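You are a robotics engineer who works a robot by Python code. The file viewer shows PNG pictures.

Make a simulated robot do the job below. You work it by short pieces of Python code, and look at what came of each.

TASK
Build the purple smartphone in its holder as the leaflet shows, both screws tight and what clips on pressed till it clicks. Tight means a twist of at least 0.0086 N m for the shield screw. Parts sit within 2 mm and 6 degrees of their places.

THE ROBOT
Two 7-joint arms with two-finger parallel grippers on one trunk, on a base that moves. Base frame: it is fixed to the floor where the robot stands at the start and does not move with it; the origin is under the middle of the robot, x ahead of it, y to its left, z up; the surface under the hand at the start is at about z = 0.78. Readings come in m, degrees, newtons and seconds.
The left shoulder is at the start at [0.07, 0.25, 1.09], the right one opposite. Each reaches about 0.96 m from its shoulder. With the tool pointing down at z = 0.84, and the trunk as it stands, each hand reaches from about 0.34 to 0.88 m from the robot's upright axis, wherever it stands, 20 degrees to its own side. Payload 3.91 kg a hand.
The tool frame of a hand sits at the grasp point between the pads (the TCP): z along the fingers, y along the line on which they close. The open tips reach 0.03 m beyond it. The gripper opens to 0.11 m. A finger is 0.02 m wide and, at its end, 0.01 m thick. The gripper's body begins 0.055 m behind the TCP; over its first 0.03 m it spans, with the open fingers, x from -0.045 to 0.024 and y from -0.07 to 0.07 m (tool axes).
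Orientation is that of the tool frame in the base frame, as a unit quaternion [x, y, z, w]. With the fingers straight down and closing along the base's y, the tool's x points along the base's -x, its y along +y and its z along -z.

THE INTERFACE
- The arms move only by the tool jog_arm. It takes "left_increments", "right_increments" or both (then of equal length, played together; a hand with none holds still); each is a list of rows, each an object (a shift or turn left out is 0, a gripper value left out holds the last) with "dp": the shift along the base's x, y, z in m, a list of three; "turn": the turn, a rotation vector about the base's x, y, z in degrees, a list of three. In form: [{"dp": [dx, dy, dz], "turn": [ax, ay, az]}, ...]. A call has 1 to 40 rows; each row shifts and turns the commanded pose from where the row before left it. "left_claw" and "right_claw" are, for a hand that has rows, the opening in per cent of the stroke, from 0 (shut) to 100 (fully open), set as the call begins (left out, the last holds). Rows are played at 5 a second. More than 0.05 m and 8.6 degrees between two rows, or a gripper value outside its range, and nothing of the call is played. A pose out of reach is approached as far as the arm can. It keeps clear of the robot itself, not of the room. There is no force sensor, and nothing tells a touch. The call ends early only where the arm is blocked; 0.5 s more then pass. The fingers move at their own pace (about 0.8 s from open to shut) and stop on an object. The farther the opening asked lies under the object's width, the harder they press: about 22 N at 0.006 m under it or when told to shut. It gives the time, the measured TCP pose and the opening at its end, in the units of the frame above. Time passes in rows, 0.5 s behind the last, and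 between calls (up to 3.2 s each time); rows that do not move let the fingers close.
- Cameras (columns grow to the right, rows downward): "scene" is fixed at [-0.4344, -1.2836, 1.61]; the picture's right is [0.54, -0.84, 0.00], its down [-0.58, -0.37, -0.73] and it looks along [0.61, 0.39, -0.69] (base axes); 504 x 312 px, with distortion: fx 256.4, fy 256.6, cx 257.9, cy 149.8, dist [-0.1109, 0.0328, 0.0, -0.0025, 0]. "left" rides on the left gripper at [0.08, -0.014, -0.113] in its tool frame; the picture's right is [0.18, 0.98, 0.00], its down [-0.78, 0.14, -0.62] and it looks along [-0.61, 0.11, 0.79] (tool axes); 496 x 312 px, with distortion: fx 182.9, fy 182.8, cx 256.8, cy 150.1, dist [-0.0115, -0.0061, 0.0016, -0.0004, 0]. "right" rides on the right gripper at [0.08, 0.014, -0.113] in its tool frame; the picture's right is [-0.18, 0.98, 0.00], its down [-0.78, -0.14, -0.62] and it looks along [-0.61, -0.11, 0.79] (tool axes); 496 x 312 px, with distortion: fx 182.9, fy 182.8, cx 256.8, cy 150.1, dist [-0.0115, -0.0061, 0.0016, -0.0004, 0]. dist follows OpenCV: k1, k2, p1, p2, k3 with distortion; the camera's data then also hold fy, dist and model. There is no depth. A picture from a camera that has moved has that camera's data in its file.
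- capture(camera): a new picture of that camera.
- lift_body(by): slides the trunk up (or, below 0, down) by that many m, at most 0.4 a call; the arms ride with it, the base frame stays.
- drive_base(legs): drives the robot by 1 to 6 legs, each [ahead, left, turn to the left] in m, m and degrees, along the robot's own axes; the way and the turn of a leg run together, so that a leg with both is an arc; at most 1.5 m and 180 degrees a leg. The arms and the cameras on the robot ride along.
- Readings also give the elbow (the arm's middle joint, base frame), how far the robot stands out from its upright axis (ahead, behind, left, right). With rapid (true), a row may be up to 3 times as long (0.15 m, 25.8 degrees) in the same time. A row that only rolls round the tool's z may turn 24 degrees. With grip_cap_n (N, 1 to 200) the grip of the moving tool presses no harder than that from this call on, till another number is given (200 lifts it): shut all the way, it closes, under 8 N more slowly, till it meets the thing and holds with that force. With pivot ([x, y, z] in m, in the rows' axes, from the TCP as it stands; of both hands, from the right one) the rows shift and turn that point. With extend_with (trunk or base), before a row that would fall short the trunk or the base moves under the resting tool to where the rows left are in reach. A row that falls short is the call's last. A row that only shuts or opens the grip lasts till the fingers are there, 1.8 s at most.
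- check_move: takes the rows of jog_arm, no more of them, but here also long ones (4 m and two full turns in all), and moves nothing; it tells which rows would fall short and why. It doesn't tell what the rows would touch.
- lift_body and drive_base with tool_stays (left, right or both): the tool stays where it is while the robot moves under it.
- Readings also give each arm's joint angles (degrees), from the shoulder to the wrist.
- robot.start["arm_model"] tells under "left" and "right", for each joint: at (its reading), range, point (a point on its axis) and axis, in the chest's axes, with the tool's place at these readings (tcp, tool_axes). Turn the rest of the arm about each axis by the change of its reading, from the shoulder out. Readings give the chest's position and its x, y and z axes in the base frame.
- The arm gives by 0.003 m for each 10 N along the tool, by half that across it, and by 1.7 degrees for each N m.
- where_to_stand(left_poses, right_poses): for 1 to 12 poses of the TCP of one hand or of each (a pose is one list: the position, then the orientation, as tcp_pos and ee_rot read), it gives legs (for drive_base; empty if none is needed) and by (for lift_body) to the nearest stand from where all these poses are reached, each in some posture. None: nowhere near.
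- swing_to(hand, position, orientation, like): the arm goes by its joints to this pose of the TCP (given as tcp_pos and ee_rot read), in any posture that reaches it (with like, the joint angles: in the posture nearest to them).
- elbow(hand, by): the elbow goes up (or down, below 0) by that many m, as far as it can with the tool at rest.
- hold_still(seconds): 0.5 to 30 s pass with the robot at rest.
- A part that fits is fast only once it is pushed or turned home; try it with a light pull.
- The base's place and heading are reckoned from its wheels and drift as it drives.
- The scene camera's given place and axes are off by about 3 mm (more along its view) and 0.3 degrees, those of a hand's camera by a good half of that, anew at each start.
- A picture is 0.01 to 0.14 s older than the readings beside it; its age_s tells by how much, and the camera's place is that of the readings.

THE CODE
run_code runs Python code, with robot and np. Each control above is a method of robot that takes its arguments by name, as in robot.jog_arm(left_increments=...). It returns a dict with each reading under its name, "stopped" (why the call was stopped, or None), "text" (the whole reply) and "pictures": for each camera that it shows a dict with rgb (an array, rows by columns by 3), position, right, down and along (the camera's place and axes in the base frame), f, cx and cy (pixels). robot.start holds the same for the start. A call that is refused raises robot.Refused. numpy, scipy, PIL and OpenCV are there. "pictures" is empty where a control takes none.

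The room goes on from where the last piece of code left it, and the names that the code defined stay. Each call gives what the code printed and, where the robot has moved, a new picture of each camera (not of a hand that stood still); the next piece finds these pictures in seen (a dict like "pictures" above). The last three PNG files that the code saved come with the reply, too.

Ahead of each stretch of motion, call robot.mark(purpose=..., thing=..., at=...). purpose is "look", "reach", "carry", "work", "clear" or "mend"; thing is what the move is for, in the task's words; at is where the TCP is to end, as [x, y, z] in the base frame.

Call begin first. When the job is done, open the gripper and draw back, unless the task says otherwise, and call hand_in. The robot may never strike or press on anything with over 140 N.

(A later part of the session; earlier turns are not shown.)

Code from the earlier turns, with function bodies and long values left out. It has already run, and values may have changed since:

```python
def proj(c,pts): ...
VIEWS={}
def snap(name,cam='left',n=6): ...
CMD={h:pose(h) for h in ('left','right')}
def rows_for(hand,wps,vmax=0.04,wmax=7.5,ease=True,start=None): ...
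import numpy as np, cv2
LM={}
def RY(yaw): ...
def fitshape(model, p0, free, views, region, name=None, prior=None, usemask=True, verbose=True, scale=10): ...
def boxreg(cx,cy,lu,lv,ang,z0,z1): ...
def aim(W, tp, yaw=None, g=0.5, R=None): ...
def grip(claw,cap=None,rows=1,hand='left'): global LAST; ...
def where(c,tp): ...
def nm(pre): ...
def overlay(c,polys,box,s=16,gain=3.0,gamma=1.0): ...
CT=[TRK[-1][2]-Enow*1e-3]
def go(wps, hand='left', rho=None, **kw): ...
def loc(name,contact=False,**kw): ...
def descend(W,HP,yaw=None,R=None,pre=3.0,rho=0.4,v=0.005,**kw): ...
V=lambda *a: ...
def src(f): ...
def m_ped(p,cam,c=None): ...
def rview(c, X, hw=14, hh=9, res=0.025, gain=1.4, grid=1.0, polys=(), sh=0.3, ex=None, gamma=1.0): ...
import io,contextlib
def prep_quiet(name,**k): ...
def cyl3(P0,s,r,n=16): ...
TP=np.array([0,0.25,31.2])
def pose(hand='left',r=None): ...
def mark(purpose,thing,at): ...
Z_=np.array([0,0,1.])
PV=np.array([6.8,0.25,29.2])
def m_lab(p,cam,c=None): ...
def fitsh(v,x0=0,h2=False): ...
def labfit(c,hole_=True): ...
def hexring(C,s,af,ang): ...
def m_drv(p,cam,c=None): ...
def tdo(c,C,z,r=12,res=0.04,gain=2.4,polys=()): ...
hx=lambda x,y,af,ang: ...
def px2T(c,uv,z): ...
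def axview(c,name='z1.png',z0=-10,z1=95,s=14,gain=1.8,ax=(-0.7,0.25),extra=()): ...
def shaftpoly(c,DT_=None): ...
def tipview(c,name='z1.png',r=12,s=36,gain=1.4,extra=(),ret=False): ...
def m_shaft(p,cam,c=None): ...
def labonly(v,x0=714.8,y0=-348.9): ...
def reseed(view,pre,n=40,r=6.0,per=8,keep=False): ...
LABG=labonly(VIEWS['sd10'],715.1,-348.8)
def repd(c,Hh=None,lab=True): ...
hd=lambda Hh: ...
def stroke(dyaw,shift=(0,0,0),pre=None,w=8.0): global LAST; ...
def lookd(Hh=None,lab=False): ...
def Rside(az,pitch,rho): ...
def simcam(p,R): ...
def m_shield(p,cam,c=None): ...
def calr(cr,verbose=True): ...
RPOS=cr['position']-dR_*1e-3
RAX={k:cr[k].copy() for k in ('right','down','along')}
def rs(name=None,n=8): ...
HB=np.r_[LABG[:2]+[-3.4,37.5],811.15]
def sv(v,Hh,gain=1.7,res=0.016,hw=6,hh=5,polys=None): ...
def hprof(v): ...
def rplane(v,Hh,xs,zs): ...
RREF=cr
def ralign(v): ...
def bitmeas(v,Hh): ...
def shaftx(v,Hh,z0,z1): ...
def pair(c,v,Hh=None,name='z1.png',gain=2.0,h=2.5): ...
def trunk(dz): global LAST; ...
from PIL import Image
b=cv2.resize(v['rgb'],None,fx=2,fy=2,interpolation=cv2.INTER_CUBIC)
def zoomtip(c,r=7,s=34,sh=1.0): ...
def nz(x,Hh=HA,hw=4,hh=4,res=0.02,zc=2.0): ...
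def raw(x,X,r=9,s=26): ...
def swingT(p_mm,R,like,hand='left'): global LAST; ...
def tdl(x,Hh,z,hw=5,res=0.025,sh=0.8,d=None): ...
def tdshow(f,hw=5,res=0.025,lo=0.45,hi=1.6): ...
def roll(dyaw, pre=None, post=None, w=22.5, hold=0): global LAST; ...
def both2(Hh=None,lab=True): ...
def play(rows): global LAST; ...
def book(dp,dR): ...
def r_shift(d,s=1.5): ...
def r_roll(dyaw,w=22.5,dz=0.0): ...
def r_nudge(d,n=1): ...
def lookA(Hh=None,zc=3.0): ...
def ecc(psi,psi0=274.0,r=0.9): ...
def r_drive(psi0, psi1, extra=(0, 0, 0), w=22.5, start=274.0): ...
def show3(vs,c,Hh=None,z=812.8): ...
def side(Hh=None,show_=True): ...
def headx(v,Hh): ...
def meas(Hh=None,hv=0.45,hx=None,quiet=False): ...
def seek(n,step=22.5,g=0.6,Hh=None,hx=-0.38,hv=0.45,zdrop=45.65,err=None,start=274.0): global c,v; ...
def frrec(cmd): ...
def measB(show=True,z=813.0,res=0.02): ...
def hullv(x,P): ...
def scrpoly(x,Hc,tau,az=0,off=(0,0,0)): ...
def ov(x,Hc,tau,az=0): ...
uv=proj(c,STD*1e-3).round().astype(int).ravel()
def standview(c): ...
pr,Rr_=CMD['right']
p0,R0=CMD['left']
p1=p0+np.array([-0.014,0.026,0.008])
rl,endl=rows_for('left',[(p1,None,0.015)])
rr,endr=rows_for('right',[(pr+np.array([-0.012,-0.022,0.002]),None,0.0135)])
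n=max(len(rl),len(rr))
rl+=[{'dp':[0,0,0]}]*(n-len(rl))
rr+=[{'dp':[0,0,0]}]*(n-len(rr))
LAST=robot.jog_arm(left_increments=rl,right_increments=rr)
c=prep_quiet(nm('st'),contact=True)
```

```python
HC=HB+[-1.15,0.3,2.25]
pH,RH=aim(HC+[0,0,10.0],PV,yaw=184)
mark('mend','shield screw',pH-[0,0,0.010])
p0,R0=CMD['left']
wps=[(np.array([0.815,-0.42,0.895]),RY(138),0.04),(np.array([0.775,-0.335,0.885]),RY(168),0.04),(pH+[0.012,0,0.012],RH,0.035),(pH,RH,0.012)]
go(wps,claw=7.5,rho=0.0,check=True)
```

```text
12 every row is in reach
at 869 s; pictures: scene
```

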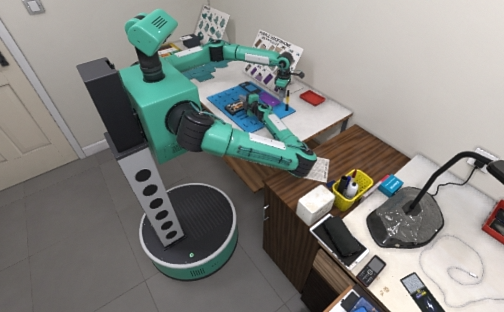

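```python
go(wps,claw=7.5)
c=loc(nm('b'),contact=False)
# new pose of the side camera: old pose plus the hand's change, then registered on the shield
v_=snap(nm('Rq'),cam='right',n=12); vr=VIEWS['Rref']
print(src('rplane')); print(v_['position']*1e3,RPOS*1e3); old=snap
```

```text
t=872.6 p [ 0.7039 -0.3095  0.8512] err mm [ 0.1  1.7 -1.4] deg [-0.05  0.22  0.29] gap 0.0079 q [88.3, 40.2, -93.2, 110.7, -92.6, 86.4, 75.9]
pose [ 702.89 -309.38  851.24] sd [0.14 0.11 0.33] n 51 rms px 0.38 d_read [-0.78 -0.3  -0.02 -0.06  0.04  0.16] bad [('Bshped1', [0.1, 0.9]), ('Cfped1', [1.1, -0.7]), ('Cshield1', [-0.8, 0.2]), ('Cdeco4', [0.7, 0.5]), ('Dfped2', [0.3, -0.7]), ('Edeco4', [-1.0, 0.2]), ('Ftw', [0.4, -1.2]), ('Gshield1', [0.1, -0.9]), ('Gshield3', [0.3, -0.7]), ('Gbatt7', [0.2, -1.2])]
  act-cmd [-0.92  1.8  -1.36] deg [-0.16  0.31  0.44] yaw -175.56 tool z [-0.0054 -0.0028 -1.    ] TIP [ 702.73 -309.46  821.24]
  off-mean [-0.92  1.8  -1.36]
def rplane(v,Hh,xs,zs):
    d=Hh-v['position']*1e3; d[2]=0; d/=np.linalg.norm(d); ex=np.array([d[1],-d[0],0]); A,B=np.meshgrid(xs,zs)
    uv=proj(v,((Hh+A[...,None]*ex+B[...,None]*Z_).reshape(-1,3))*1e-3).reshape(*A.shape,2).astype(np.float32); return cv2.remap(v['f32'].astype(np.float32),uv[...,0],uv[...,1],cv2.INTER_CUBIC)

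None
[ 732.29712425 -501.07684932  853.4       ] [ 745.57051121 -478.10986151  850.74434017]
at 873 s; pictures: scene, left
```

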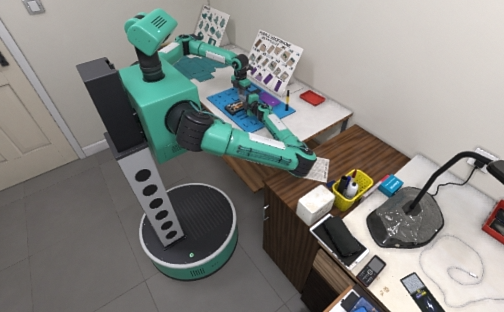

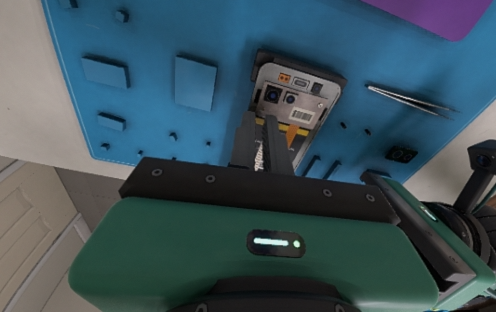

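```python
RPOS_old,RAX_old,RREF_old=RPOS.copy(),{k:a.copy() for k,a in RAX.items()},RREF
vold=[VIEWS[k] for k in VIEWS if k.startswith('Rs')][-1]
RPOS=v_['position'].copy(); RAX={k:v_[k].copy() for k in RAX_old}; print(RAX.keys())
vn=rs(n=16)
xs=np.arange(-6,6,0.05); zs=np.arange(8,-3,-0.05)
hp_=lambda f:(lambda g:(g-cv2.GaussianBlur(g,(0,0),40)).astype(np.float32))(f[...,0]-0.5*f[...,2])
A_=hp_(rplane(vold,HB,xs,zs))[40:-60,75:-35]; B_=hp_(rplane(vn,HB,xs,zs)); r=cv2.matchTemplate(B_,A_,cv2.TM_CCOEFF_NORMED); j,i=np.unravel_index(r.argmax(),r.shape); dx,dz=(i-75)*0.05,-(j-40)*0.05; print(dx,dz,r.max())
d=HB-RPOS*1e3; d[2]=0; d/=np.linalg.norm(d); exB=np.array([d[1],-d[0],0])
RPOS=RPOS-((dx+0.75)*exB+(dz+0.75)*Z_)*1e-3       # now the hole is at the view's origin
vn=rs('Rref2',n=16); RREF=vn
def ralign(v):
    Hh=np.r_[LABG[:2],811.15]; xs=np.arange(-20,8,0.2); zs=np.arange(2.5,-14,-0.2)
    a=rplane(RREF,Hh,xs,zs); tot=np.zeros(2); d=Hh-v['position']*1e3; d[2]=0; d/=np.linalg.norm(d); ex=np.array([d[1],-d[0],0])
    hp=lambda f:(lambda g:(g-cv2.GaussianBlur(g,(0,0),8)).astype(np.float32))(np.log(f.mean(2)+8))
    for it in range(2):
        b=rplane(v,Hh,xs,zs); A=hp(a); B=hp(b); m=18; r=cv2.matchTemplate(B,A[m:-m,m:-m],cv2.TM_CCOEFF_NORMED); j,i=np.unravel_index(r.argmax(),r.shape); j=np.clip(j,1,r.shape[0]-2); i=np.clip(i,1,r.shape[1]-2)
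        sp=lambda a0,a1,a2:0.5*(a0-a2)/(a0-2*a1+a2); dx=(i-m+sp(*r[j,i-1:i+2]))*0.2; dz=-(j-m+sp(*r[j-1:j+2,i]))*0.2
        v['position']=v['position']-(dx*ex+dz*Z_)*1e-3; tot+=[dx,dz]
    return tot,r.max()
with contextlib.redirect_stdout(io.StringIO()): dl=(labonly(c,*LABG[:2])-LABG)[:2]
c['d']=dl; print('label shift',dl)
a=rview(vn,HB+[0,0,4],hw=12,hh=7.5,res=0.025,gain=1.6,sh=1.2,polys=[(cyl3(HB,Z_,1.25),(255,255,0))]+scrpoly(vn,HC,68))
c2=snap(nm('top'),n=16); c2.update({k:c[k] for k in ('position','right','down','along')})
f,_=tdl(c2,HB,812.8,hw=7,res=14/600,d=dl,sh=1.0); im=(np.clip((f/np.percentile(f,70)-0.2)/1.2,0,1)*255).astype(np.uint8).copy(); cv2.drawMarker(im,(300,300),(255,0,0),cv2.MARKER_CROSS,12,1)
Image.fromarray(np.hstack([a,im[:600,:600]])).save('z1.png')
```

```text
dict_keys(['right', 'down', 'along'])
-0.1 1.0 0.93956524
label shift [-0.0886308   0.02857224]
at 873 s; pictures: z1.png
```

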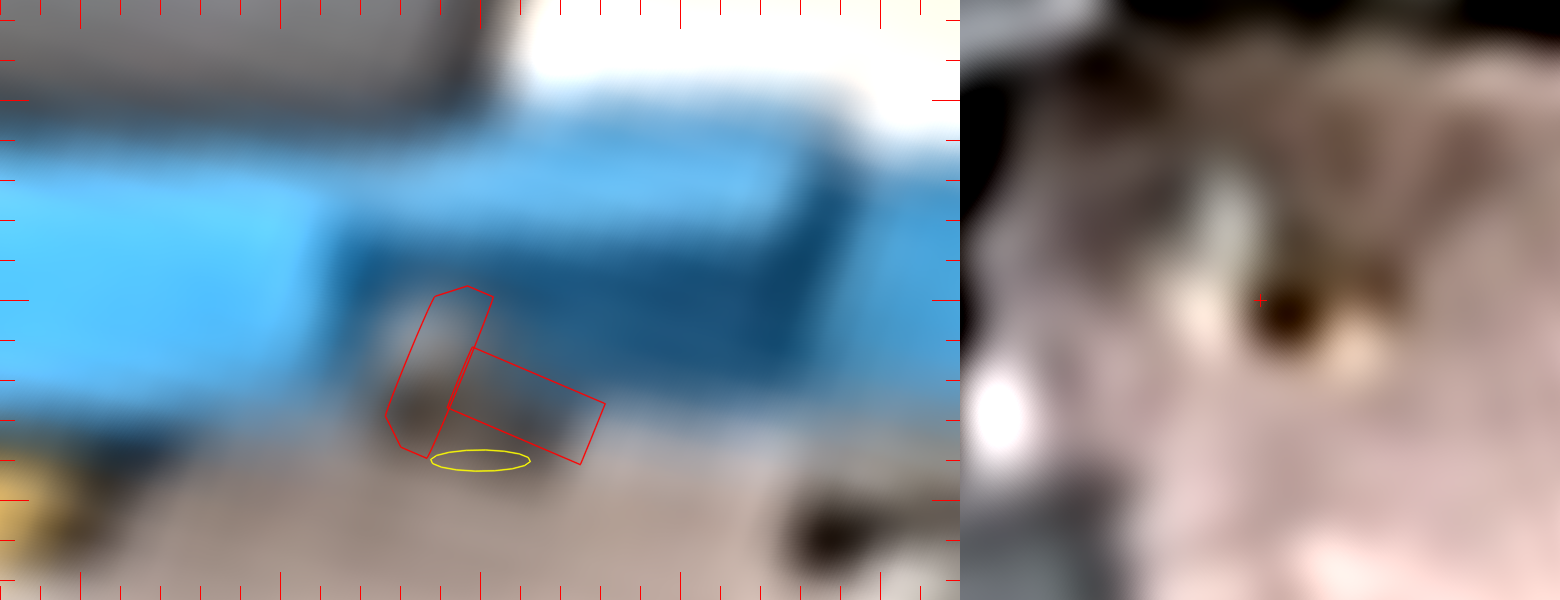

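```python
HC=HB+[-1.0,0.6,2.25]; PV=np.array([6.8,0.25,29.5])
def lookS(c,extra=(),zc=4,hw=9):
    with contextlib.redirect_stdout(io.StringIO()): dl=(labonly(c,*LABG[:2])-LABG)[:2]
    if np.linalg.norm(dl)>0.9: dl=np.array([-0.05,0.0]); print('label misfit')
    c['d']=dl; e=where(c,PV)-HB-np.r_[dl,0]; print('   pivot-hole',e.round(2),'fingertips above shield %.2f'%(where(c,TP)[2]-811.15),'gap',c['gap'],'label',dl.round(2))
    v=rs(n=12); t_,q_=ralign(v); v['reg']=t_; print('   reg',t_.round(2),'%.2f'%q_)
    a=rview(v,HB+[0,0,zc],hw=hw,hh=6,res=0.02,gain=1.7,sh=1.2,polys=[(cyl3(HB,Z_,1.25),(255,255,0))]+list(extra))
    uv=proj(c,where(c,PV)*1e-3).round().astype(int).ravel(); r=10; box=(uv[0]-r,uv[1]-r,uv[0]+r,uv[1]+r)
    b=overlay(c,[(cyl3(HB+np.r_[dl,0],Z_,1.25),(255,255,0)),(cyl3(where(c,PV),Z_,0.3),(255,0,0))],box,s=30,gain=2.0,gamma=0.8)
    Image.fromarray(np.hstack([a,np.array(b)[:600,:600]])).save('z1.png'); return v,e
c=descend(HC+[0,0,2.6],PV,yaw=162); v,e=lookS(c)
```

```text
pose [ 705.46 -309.74  844.59] sd [0.13 0.08 0.3 ] n 53 rms px 0.51 d_read [ 0.14 -0.03 -0.6   0.06 -0.22  0.13] bad [('scrD', [0.7, -0.2]), ('Afped3', [-0.9, -0.4]), ('Adeco5', [0.6, 1.4]), ('Bshped1', [-1.3, 0.4]), ('Cshped1', [1.2, -0.7]), ('Cshped2', [-1.1, 0.5]), ('Cphone3', [-1.8, -0.3]), ('Dfped2', [0.3, -0.9]), ('Eshield3', [0.1, 0.8]), ('Eshped2', [-0.8, 0.5]), ('Gshield1', [0.2, -1.0]), ('Gbatt7', [-0.1, -0.8]), ('Gfped1', [-0.9, 0.9]), ('Gshped1', [-1.2, 1.2])]
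  act-cmd [ 1.08 -1.42 -0.91] deg [ 0.01 -0.29 -0.18] yaw 161.82 tool z [ 0.005   0.0001 -1.    ] TIP [ 705.61 -309.74  814.59]
  off-mean [ 0.74 -0.82 -1.45]
   -> point [ 711.99 -312.1   815.13] err [ 1.22 -1.44 -0.87] in tool [1.61 0.99 0.88] gap 0.0079
   pivot-hole [ 0.27 -0.99  3.98] fingertips above shield 2.24 gap 0.0079 label [-0.04  0.14]
   reg [-0.02  0.02] 1.00
at 874 s; pictures: scene, left, z1.png
```

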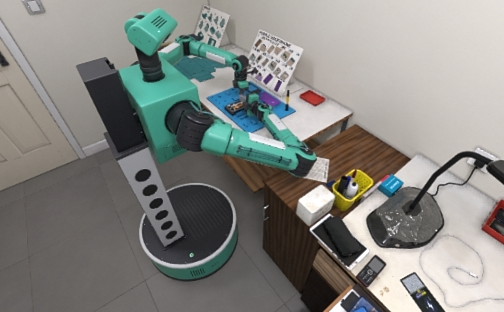

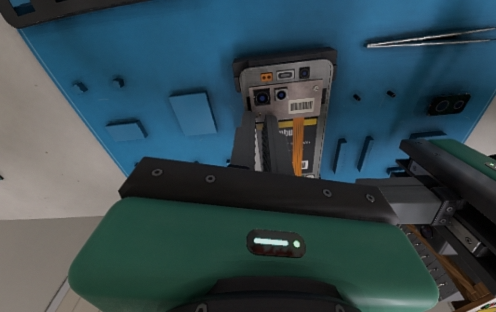

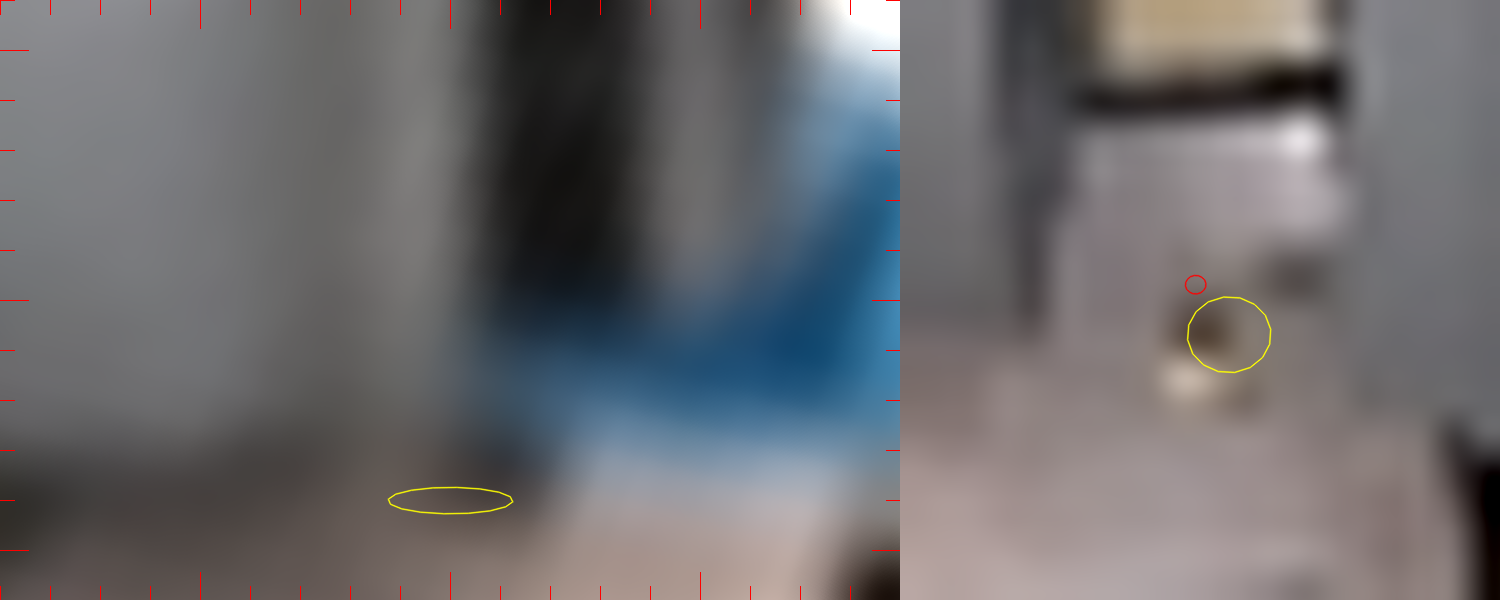

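```python
c2=snap(nm('top'),n=24); c2.update({k:c[k] for k in ('position','right','down','along')}); c2['d']=c['d']
tops=[k for k in VIEWS if k.startswith('top')][-3:]; sds=[k for k in VIEWS if k.startswith('sd_')][-1]
xs_=[(VIEWS[tops[0]],VIEWS[[k for k in VIEWS if k.startswith('sd_')][-2]]['d']),(VIEWS[sds],VIEWS[sds]['d']),(VIEWS[tops[1]],np.array([-0.09,0.03])),(c2,c['d'])]
def scrtop(x,d,Hc,az,z=812.8,hw=6,res=0.0265):
    f,_=tdl(x,HB,z,hw=hw,res=res,d=d,sh=1.0); n=f.shape[0]; core=f[n//4:3*n//4,n//4:3*n//4]; lo,hi=np.percentile(core,[0.5,99.5]); im=(np.clip((f-lo)/(hi-lo),0,1)*255).astype(np.uint8).copy(); im2=im.copy()
    o=x['position']*1e3
    for P,col in scrpoly(x,Hc+np.r_[d,0],69,az)+[(cyl3(HB+np.r_[d,0],Z_,1.25),(255,255,0))]:
        t=(z-o[2])/(P[:,2]-o[2]); Q=o+(P-o)*t[:,None]-HB-np.r_[d,0]; q=np.c_[(Q[:,0]+hw)/res,(hw-Q[:,1])/res]; cv2.polylines(im2,[np.round(q).astype(np.int32)],True,col,1,cv2.LINE_AA)
    return np.vstack([im,im2])
Image.fromarray(np.hstack([scrtop(x,d,HB+[-0.9,0.7,2.25],-25) for x,d in xs_])).save('z1.png')
```

```text
at 874 s; pictures: z1.png
```

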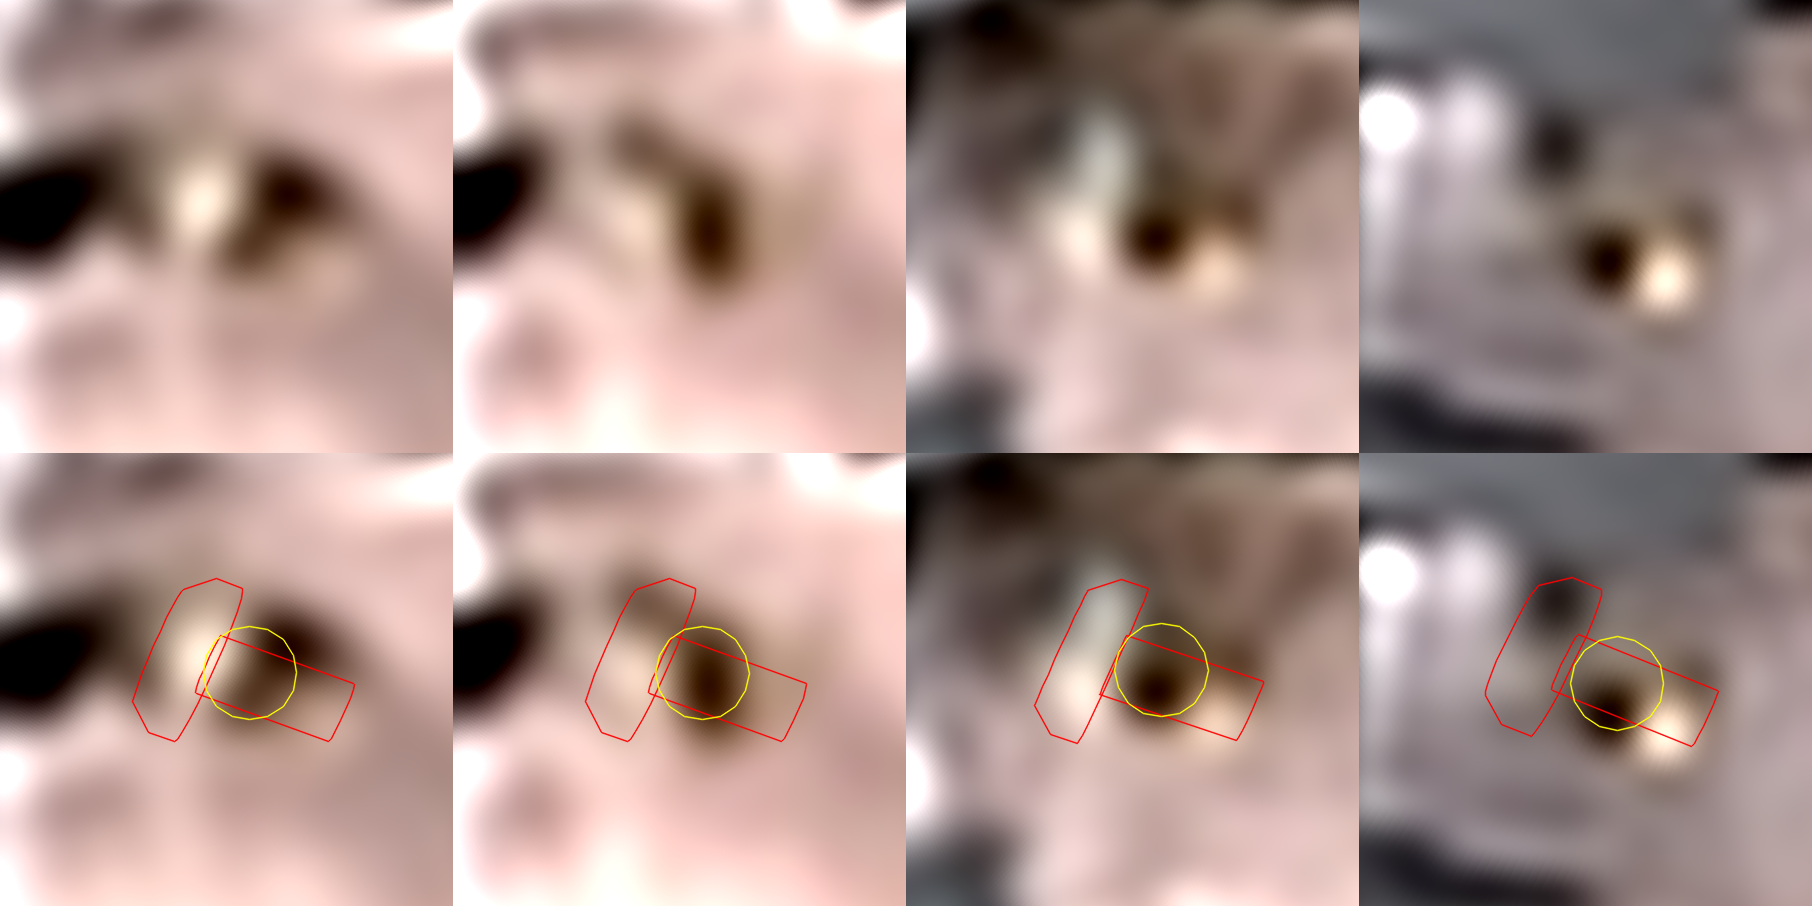

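```python
HC=HB+[-0.9,0.7,2.25]
e=where(c,PV)-HC-np.r_[c['d'],0]; p0,R0=CMD['left']; print(e)
go([(p0-np.r_[e[:2]*0.65,0.4]*1e-3,None,0.001),(p0-np.r_[e[:2]*0.65,1.5]*1e-3,None,0.001)],quiet=True); c=prep_quiet(nm('s'),contact=True); v,e=lookS(c); print('in tool',(c['R'].T@(e-(HC-HB))).round(2))
```

```text
[ 1.16566774 -1.6854202   1.72597104]
   pivot-hole [-0.65 -0.22  3.08] fingertips above shield 1.36 gap 0.0079 label [0.   0.19]
   reg [-0. -0.] 1.00
in tool [ 0.53  0.8  -0.83]
at 875 s; pictures: scene, z1.png
```

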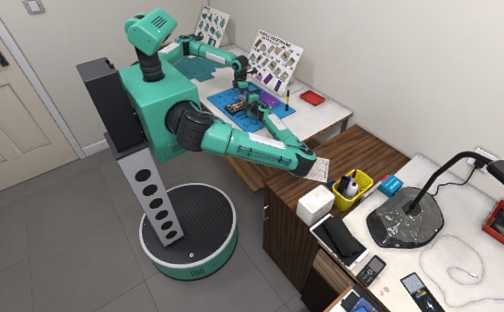

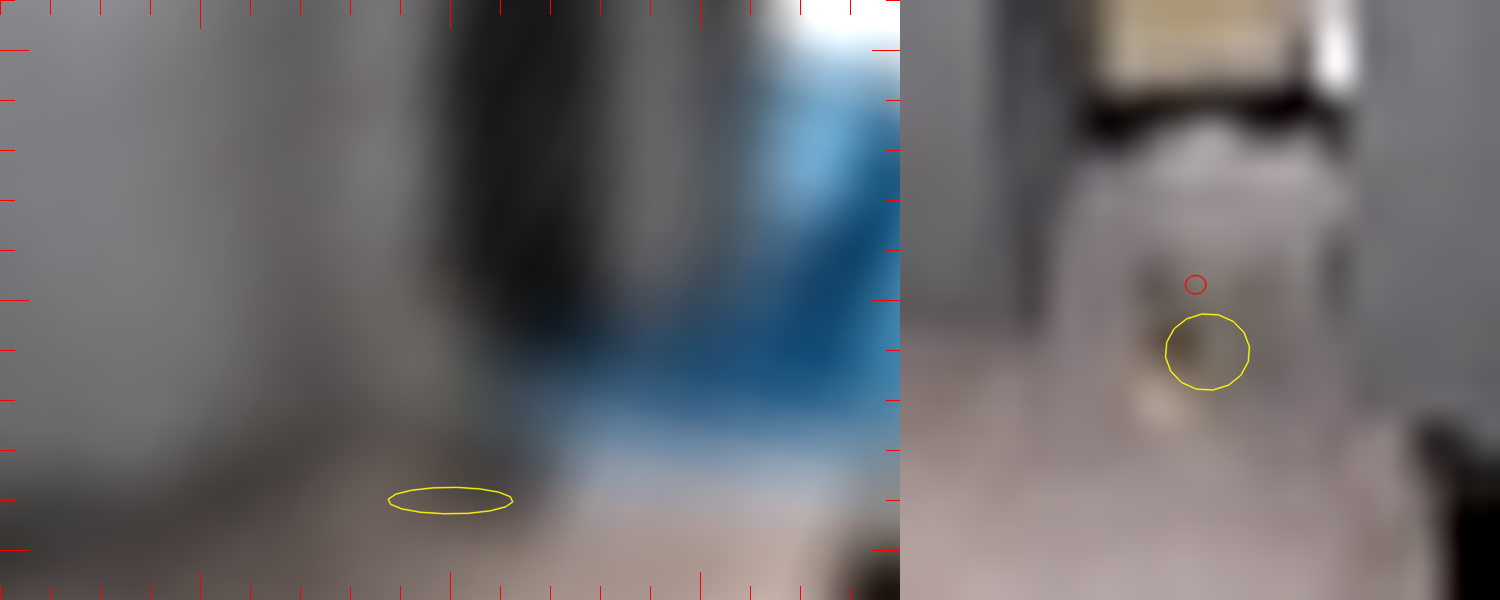

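```python
p0,R0=CMD['left']
go([(p0+np.array([-0.1,0.45,-0.9])*1e-3,None,0.0006)],quiet=True); c=prep_quiet(nm('s'),contact=True); v,e=lookS(c); print('in tool',(c['R'].T@(e-(HC-HB))).round(2))
```

```text
pivot-hole [0.35 0.92 1.16] fingertips above shield -0.56 gap 0.0079 label [0. 0.]
   reg [ 0.03 -0.02] 1.00
in tool [ 1.12 -0.6   1.1 ]
at 876 s; pictures: scene, z1.png
```

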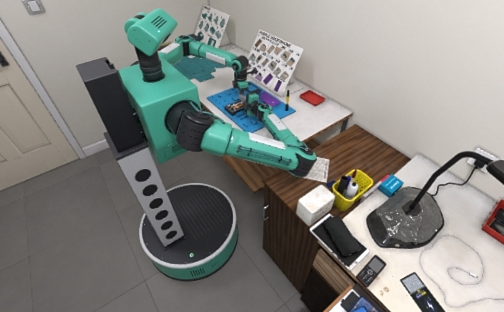

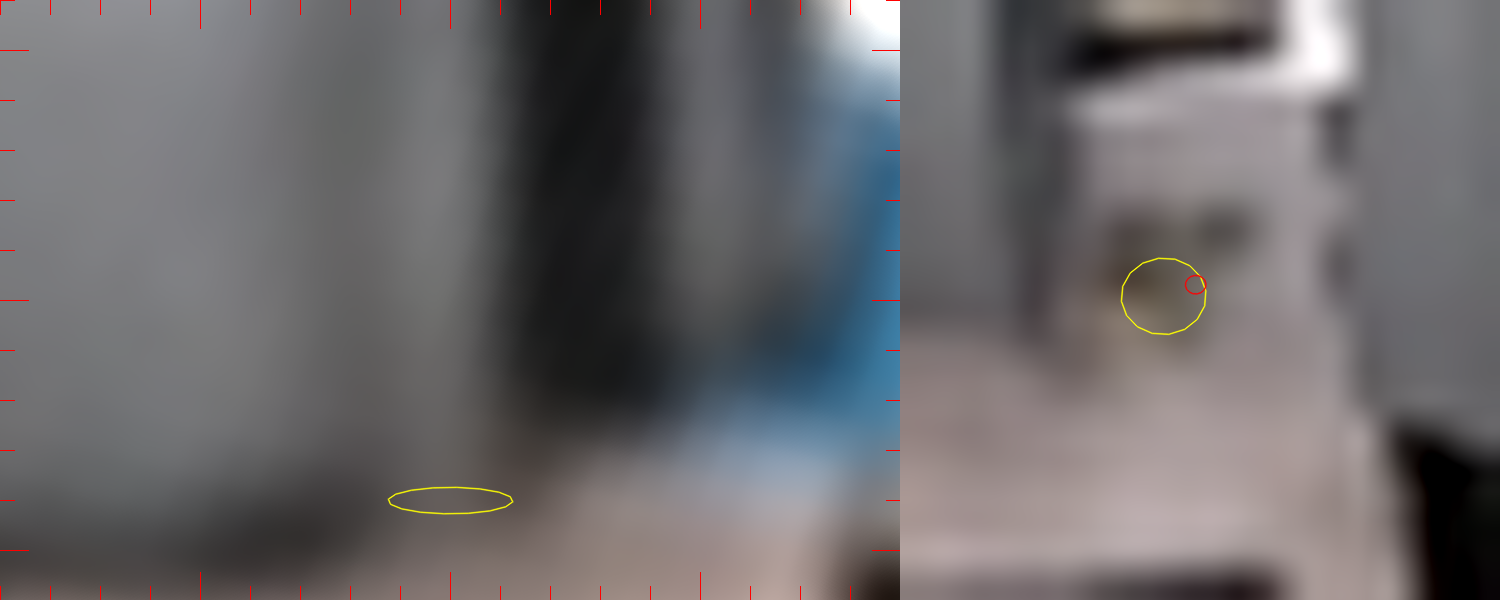

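```python
p0,R0=CMD['left']
go([(p0+np.array([-0.7,0.0,0.55])*1e-3,None,0.0005)],quiet=True); c=prep_quiet(nm('s'),contact=True); v,e=lookS(c); print('in tool',(c['R'].T@(e-(HC-HB))).round(2))
```

```text
pivot-hole [-0.87  0.66  1.99] fingertips above shield 0.26 gap 0.0079 label [-0.02  0.16]
   reg [ 0.03 -0.04] 1.00
in tool [0.04 0.03 0.26]
at 876 s; pictures: scene, z1.png
```

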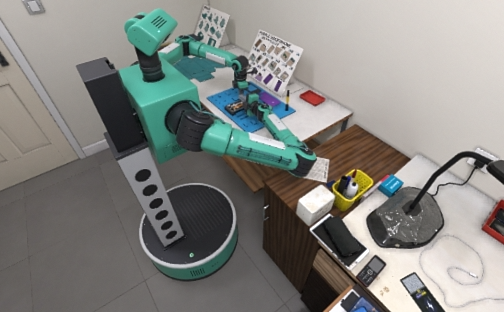

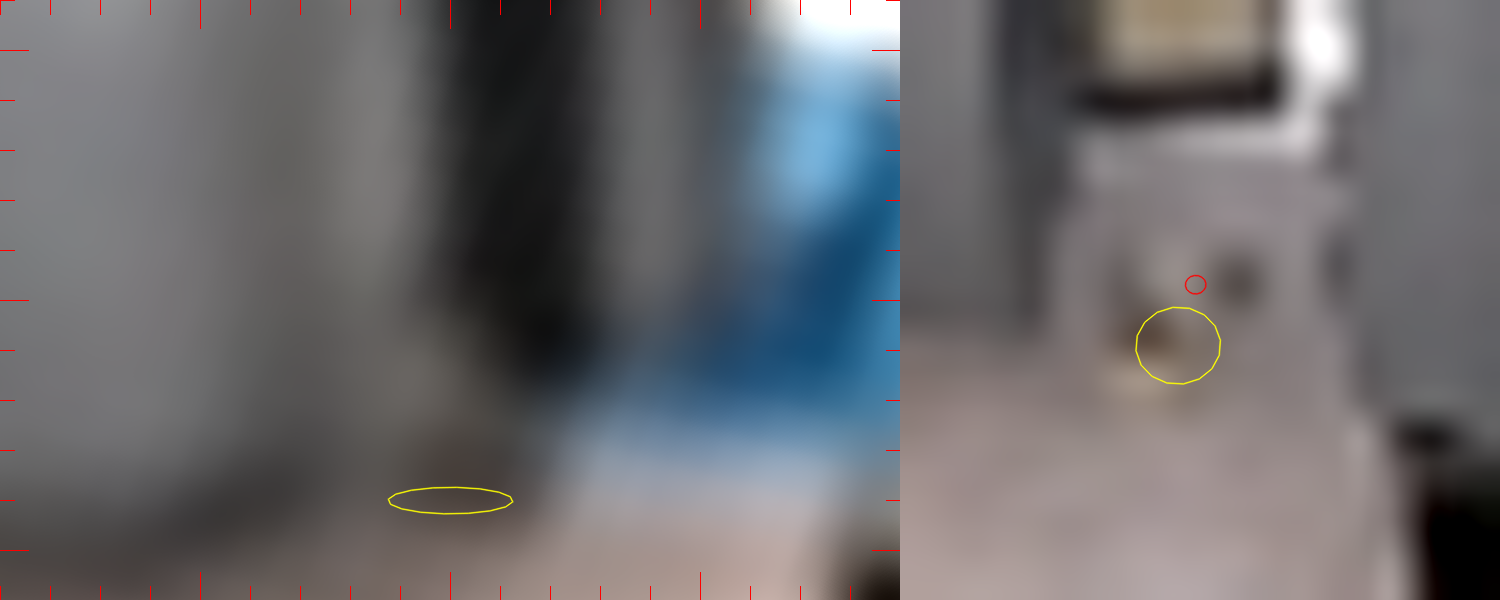

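```python
grip(2.6,200,rows=2); c=prep_quiet(nm('s'),contact=True); v,e=lookS(c)
```

```text
t=877.3 gap 0.0039 None
   pivot-hole [-1.16  0.16  2.02] fingertips above shield 0.31 gap 0.0039 label [-0.03  0.03]
   reg [ 0.05 -0.06] 0.99
at 877 s; pictures: scene, left, z1.png
```

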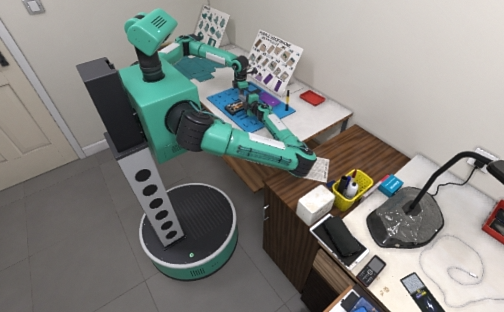

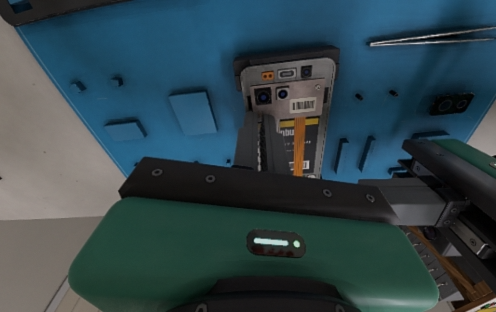

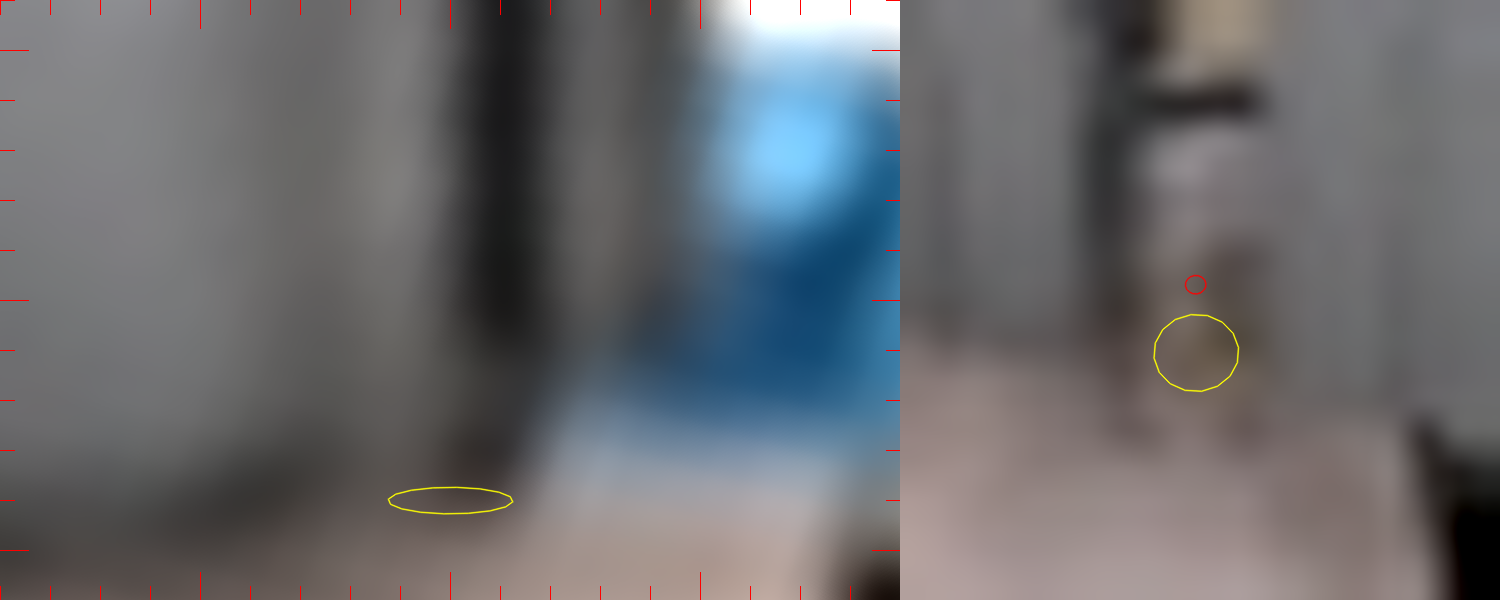

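```python
p0,R0=CMD['left']
go([(p0+np.array([0,0,2.0])*1e-3,None,0.001),(p0+np.array([0,0,10.5])*1e-3,None,0.004)],quiet=True); c=prep_quiet(nm('s'),contact=False); v,e=lookS(c,zc=9)
a=rview(v,HB+[0,0,6],hw=12,hh=9,res=0.02,gain=1.7,sh=1.2,polys=[(cyl3(HB,Z_,1.25),(255,255,0))]); Image.fromarray(a).save('z2.png')
```

```text
pivot-hole [-0.71  0.55 13.76] fingertips above shield 12.05 gap 0.0039 label [0.02 0.2 ]
   reg [ 0.02 -0.03] 1.00
at 879 s; pictures: scene, left, z1.png, z2.png
```

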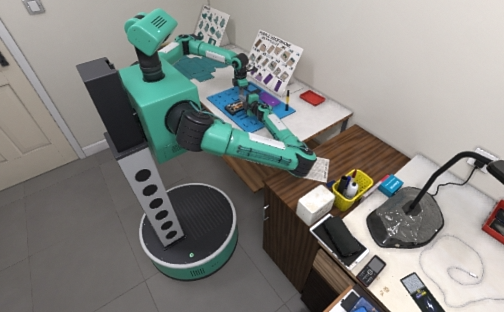

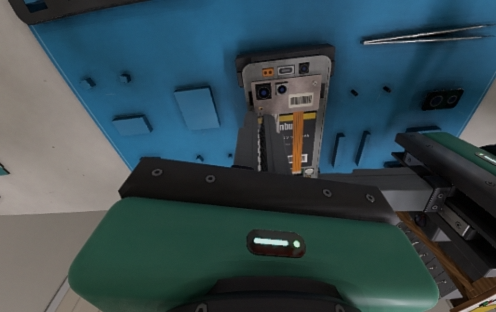

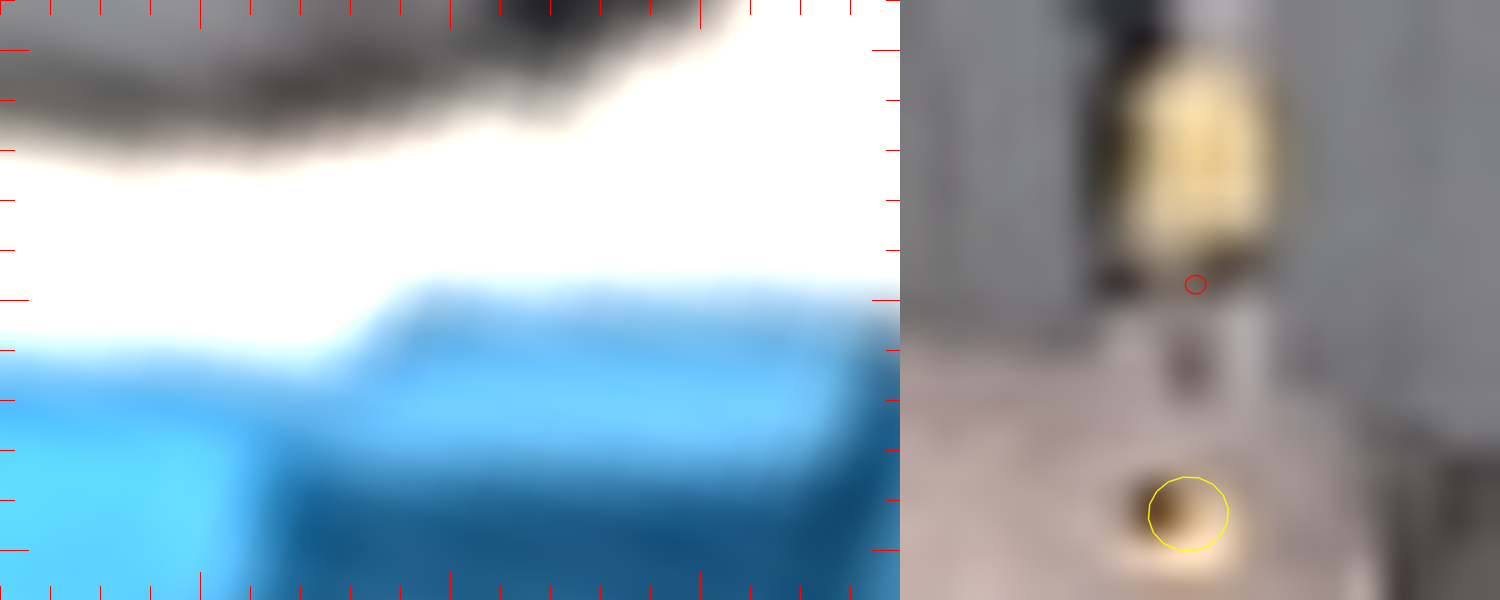

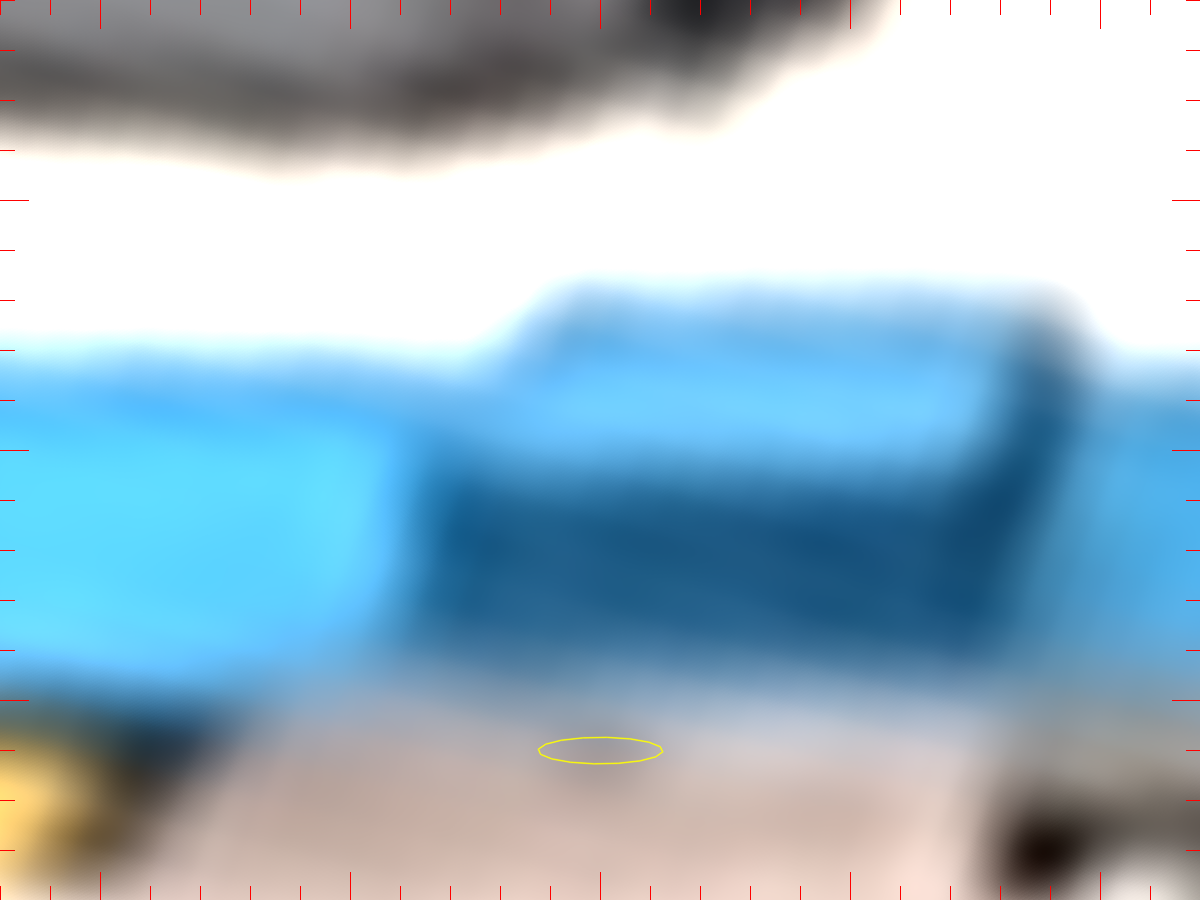

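```python
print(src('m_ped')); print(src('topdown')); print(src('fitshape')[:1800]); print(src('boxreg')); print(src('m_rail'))
a=np.arange(650,760,0.125); b=np.arange(-190,-300,-0.125); U,V=np.meshgrid(a,b); uv=proj(c,np.stack([U,V,np.full_like(U,795.95)],-1).reshape(-1,3)*1e-3).reshape(*U.shape,2).astype(np.float32)
im=np.clip(cv2.remap(c['f32'],uv[...,0],uv[...,1],cv2.INTER_CUBIC)*2.0,0,255).astype(np.uint8).copy()
for k in range(650,760,10): x_=int((k-650)*8); cv2.line(im,(x_,0),(x_,15),(255,0,0),1); cv2.putText(im,str(k),(x_+2,28),0,0.45,(255,255,0),1)
for k in range(-190,-300,-10): y_=int((-190-k)*8); cv2.line(im,(0,y_),(15,y_),(255,0,0),1); cv2.putText(im,str(k),(18,y_+4),0,0.45,(255,255,0),1)
Image.fromarray(im).save('z1.png')
```

```text
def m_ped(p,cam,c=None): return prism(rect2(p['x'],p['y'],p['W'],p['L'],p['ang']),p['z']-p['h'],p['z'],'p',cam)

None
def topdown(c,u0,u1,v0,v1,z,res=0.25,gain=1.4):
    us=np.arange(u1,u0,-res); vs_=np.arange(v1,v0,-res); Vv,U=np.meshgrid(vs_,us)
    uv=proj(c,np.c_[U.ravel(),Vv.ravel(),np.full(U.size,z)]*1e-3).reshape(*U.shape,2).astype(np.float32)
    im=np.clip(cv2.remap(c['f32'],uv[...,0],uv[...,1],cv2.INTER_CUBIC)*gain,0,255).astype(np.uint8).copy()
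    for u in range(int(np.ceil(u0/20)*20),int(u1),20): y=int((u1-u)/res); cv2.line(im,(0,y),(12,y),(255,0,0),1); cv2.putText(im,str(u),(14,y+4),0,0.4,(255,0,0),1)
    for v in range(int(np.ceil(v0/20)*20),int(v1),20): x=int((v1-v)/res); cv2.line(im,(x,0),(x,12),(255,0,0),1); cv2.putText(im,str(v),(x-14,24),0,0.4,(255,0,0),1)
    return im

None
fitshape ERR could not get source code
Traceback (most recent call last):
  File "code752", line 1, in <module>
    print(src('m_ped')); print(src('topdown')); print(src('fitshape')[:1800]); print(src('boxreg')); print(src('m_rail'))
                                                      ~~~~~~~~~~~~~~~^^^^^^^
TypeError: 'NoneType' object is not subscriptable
at 879 s; pictures: none, as the robot has not moved
```

```python
a=np.arange(650,760,0.125); b=np.arange(-190,-300,-0.125); U,V=np.meshgrid(a,b); uv=proj(c,np.stack([U,V,np.full_like(U,795.95)],-1).reshape(-1,3)*1e-3).reshape(*U.shape,2).astype(np.float32)
im=np.clip(cv2.remap(c['f32'],uv[...,0],uv[...,1],cv2.INTER_CUBIC)*2.0,0,255).astype(np.uint8).copy()
for k in range(650,760,10): x_=int((k-650)*8); cv2.line(im,(x_,0),(x_,15),(255,0,0),1); cv2.putText(im,str(k),(x_+2,28),0,0.45,(255,255,0),1)
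for k in range(-190,-300,-10): y_=int((-190-k)*8); cv2.line(im,(0,y_),(15,y_),(255,0,0),1); cv2.putText(im,str(k),(18,y_+4),0,0.45,(255,255,0),1)
Image.fromarray(im).save('z1.png')
print({k:np.round(LM[k]['X']*1e3,2) if isinstance(LM[k],dict) and 'X' in LM[k] else list(LM[k].keys()) for k in LM if 'shped' in k})
```

```text
{'Bshped1': array([ 651.61, -478.31,  794.8 ]), 'Bshped2': array([ 638.92, -476.13,  794.8 ]), 'Cshped1': array([ 654.26, -510.29,  794.8 ]), 'Cshped2': array([ 651.53, -478.58,  794.8 ]), 'Cshped3': array([ 637.06, -477.07,  794.8 ]), 'Dshped1': array([ 635.79, -475.53,  794.8 ]), 'Dshped2': array([ 653.27, -479.04,  794.8 ]), 'Dshped3': array([ 654.83, -506.06,  794.8 ]), 'Eshped1': array([ 654.4 , -507.52,  794.8 ]), 'Eshped2': array([ 651.49, -479.86,  794.8 ]), 'Gshped1': array([ 651.15, -479.13,  795.95])}
at 879 s; pictures: z1.png
```

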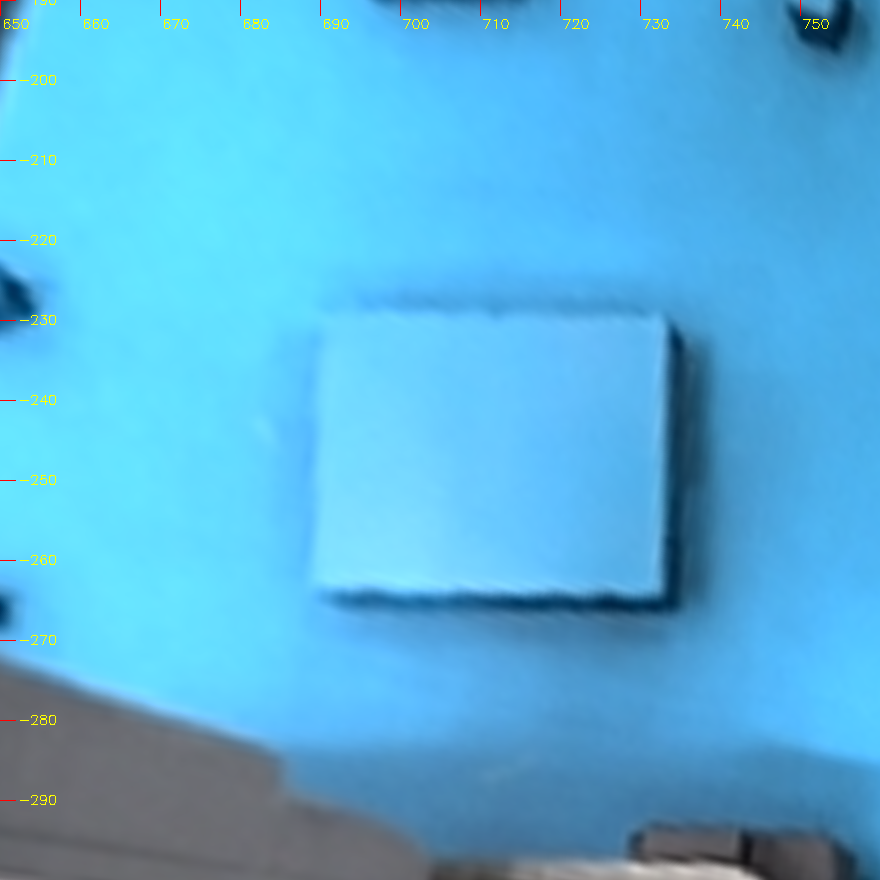

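```python
cB0=c; PV=np.array([6.9,0.25,29.6]); WL=np.array([689.2,-246.5,795.95])
pW,RW=aim(WL+[-7.5,0,5.0],PV,yaw=179)
mark('mend','shield screw',pW)
p0,R0=CMD['left']
go([(np.array([0.680,-0.262,0.852]),RW,0.025),(pW+[0,0,0.006],RW,0.012),(pW,RW,0.006)],rho=0.3); c=loc(nm('pw')); print('P rel wall',(where(c,PV)-WL).round(2))
old_=[VIEWS[k] for k in ('sd10','sd_289')]
PD=fitshape(m_ped,dict(x=711.0,y=-246.6,z=795.95,h=9.0,W=44,L=35,ang=-1.0),['x','y','z','W','L','ang'],[c,cB0,VIEWS['sd_289']],boxreg(711,-246.6,52,43,-1,788,796),'z1.png',usemask=True,scale=4)
```

```text
t=880.5 p [ 0.6748 -0.2453  0.8299] err mm [ 0.   0.9 -0.7] deg [-0.21 -0.15 -0.15] gap 0.0039 q [86.2, 50.5, -94.6, 117.5, -95.8, 84.2, 67.2]
pose [ 674.33 -247.26  828.4 ] sd [0.14 0.17 0.3 ] n 37 rms px 0.52 d_read [-0.74 -2.   -1.86 -0.15  0.06  0.12] bad [('Adeco5', [-0.1, 1.3]), ('Bfped2', [0.9, -0.9]), ('Bpost2', [-0.2, -0.9]), ('Cshield1', [-0.4, 1.1]), ('Cphone3', [-0.8, -0.2]), ('Dfped2', [-0.1, -0.8]), ('Ephone2', [-1.6, 0.4]), ('Efped1', [0.9, -0.3]), ('Efped2', [0.8, -0.0]), ('Ephone5', [0.7, 0.9]), ('Edeco4', [1.0, 0.3]), ('Gphone8', [-1.1, -0.4])]
  act-cmd [-0.47 -1.13 -2.15] deg [-0.34 -0.03 -0.07] yaw 178.93 tool z [ 0.0005 -0.006  -1.    ] TIP [ 674.35 -247.44  798.4 ]
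  off-mean [-0.05 -1.32 -2.2 ]
P rel wall [-7.96 -1.32  2.86]
x=711.36(0.04) y=-246.27(0.03) z=794.20(0.08) W=42.54(0.07) L=34.44(0.05) ang=-1.17(0.07) rms 5.1
at 881 s; pictures: scene, left, z1.png
```

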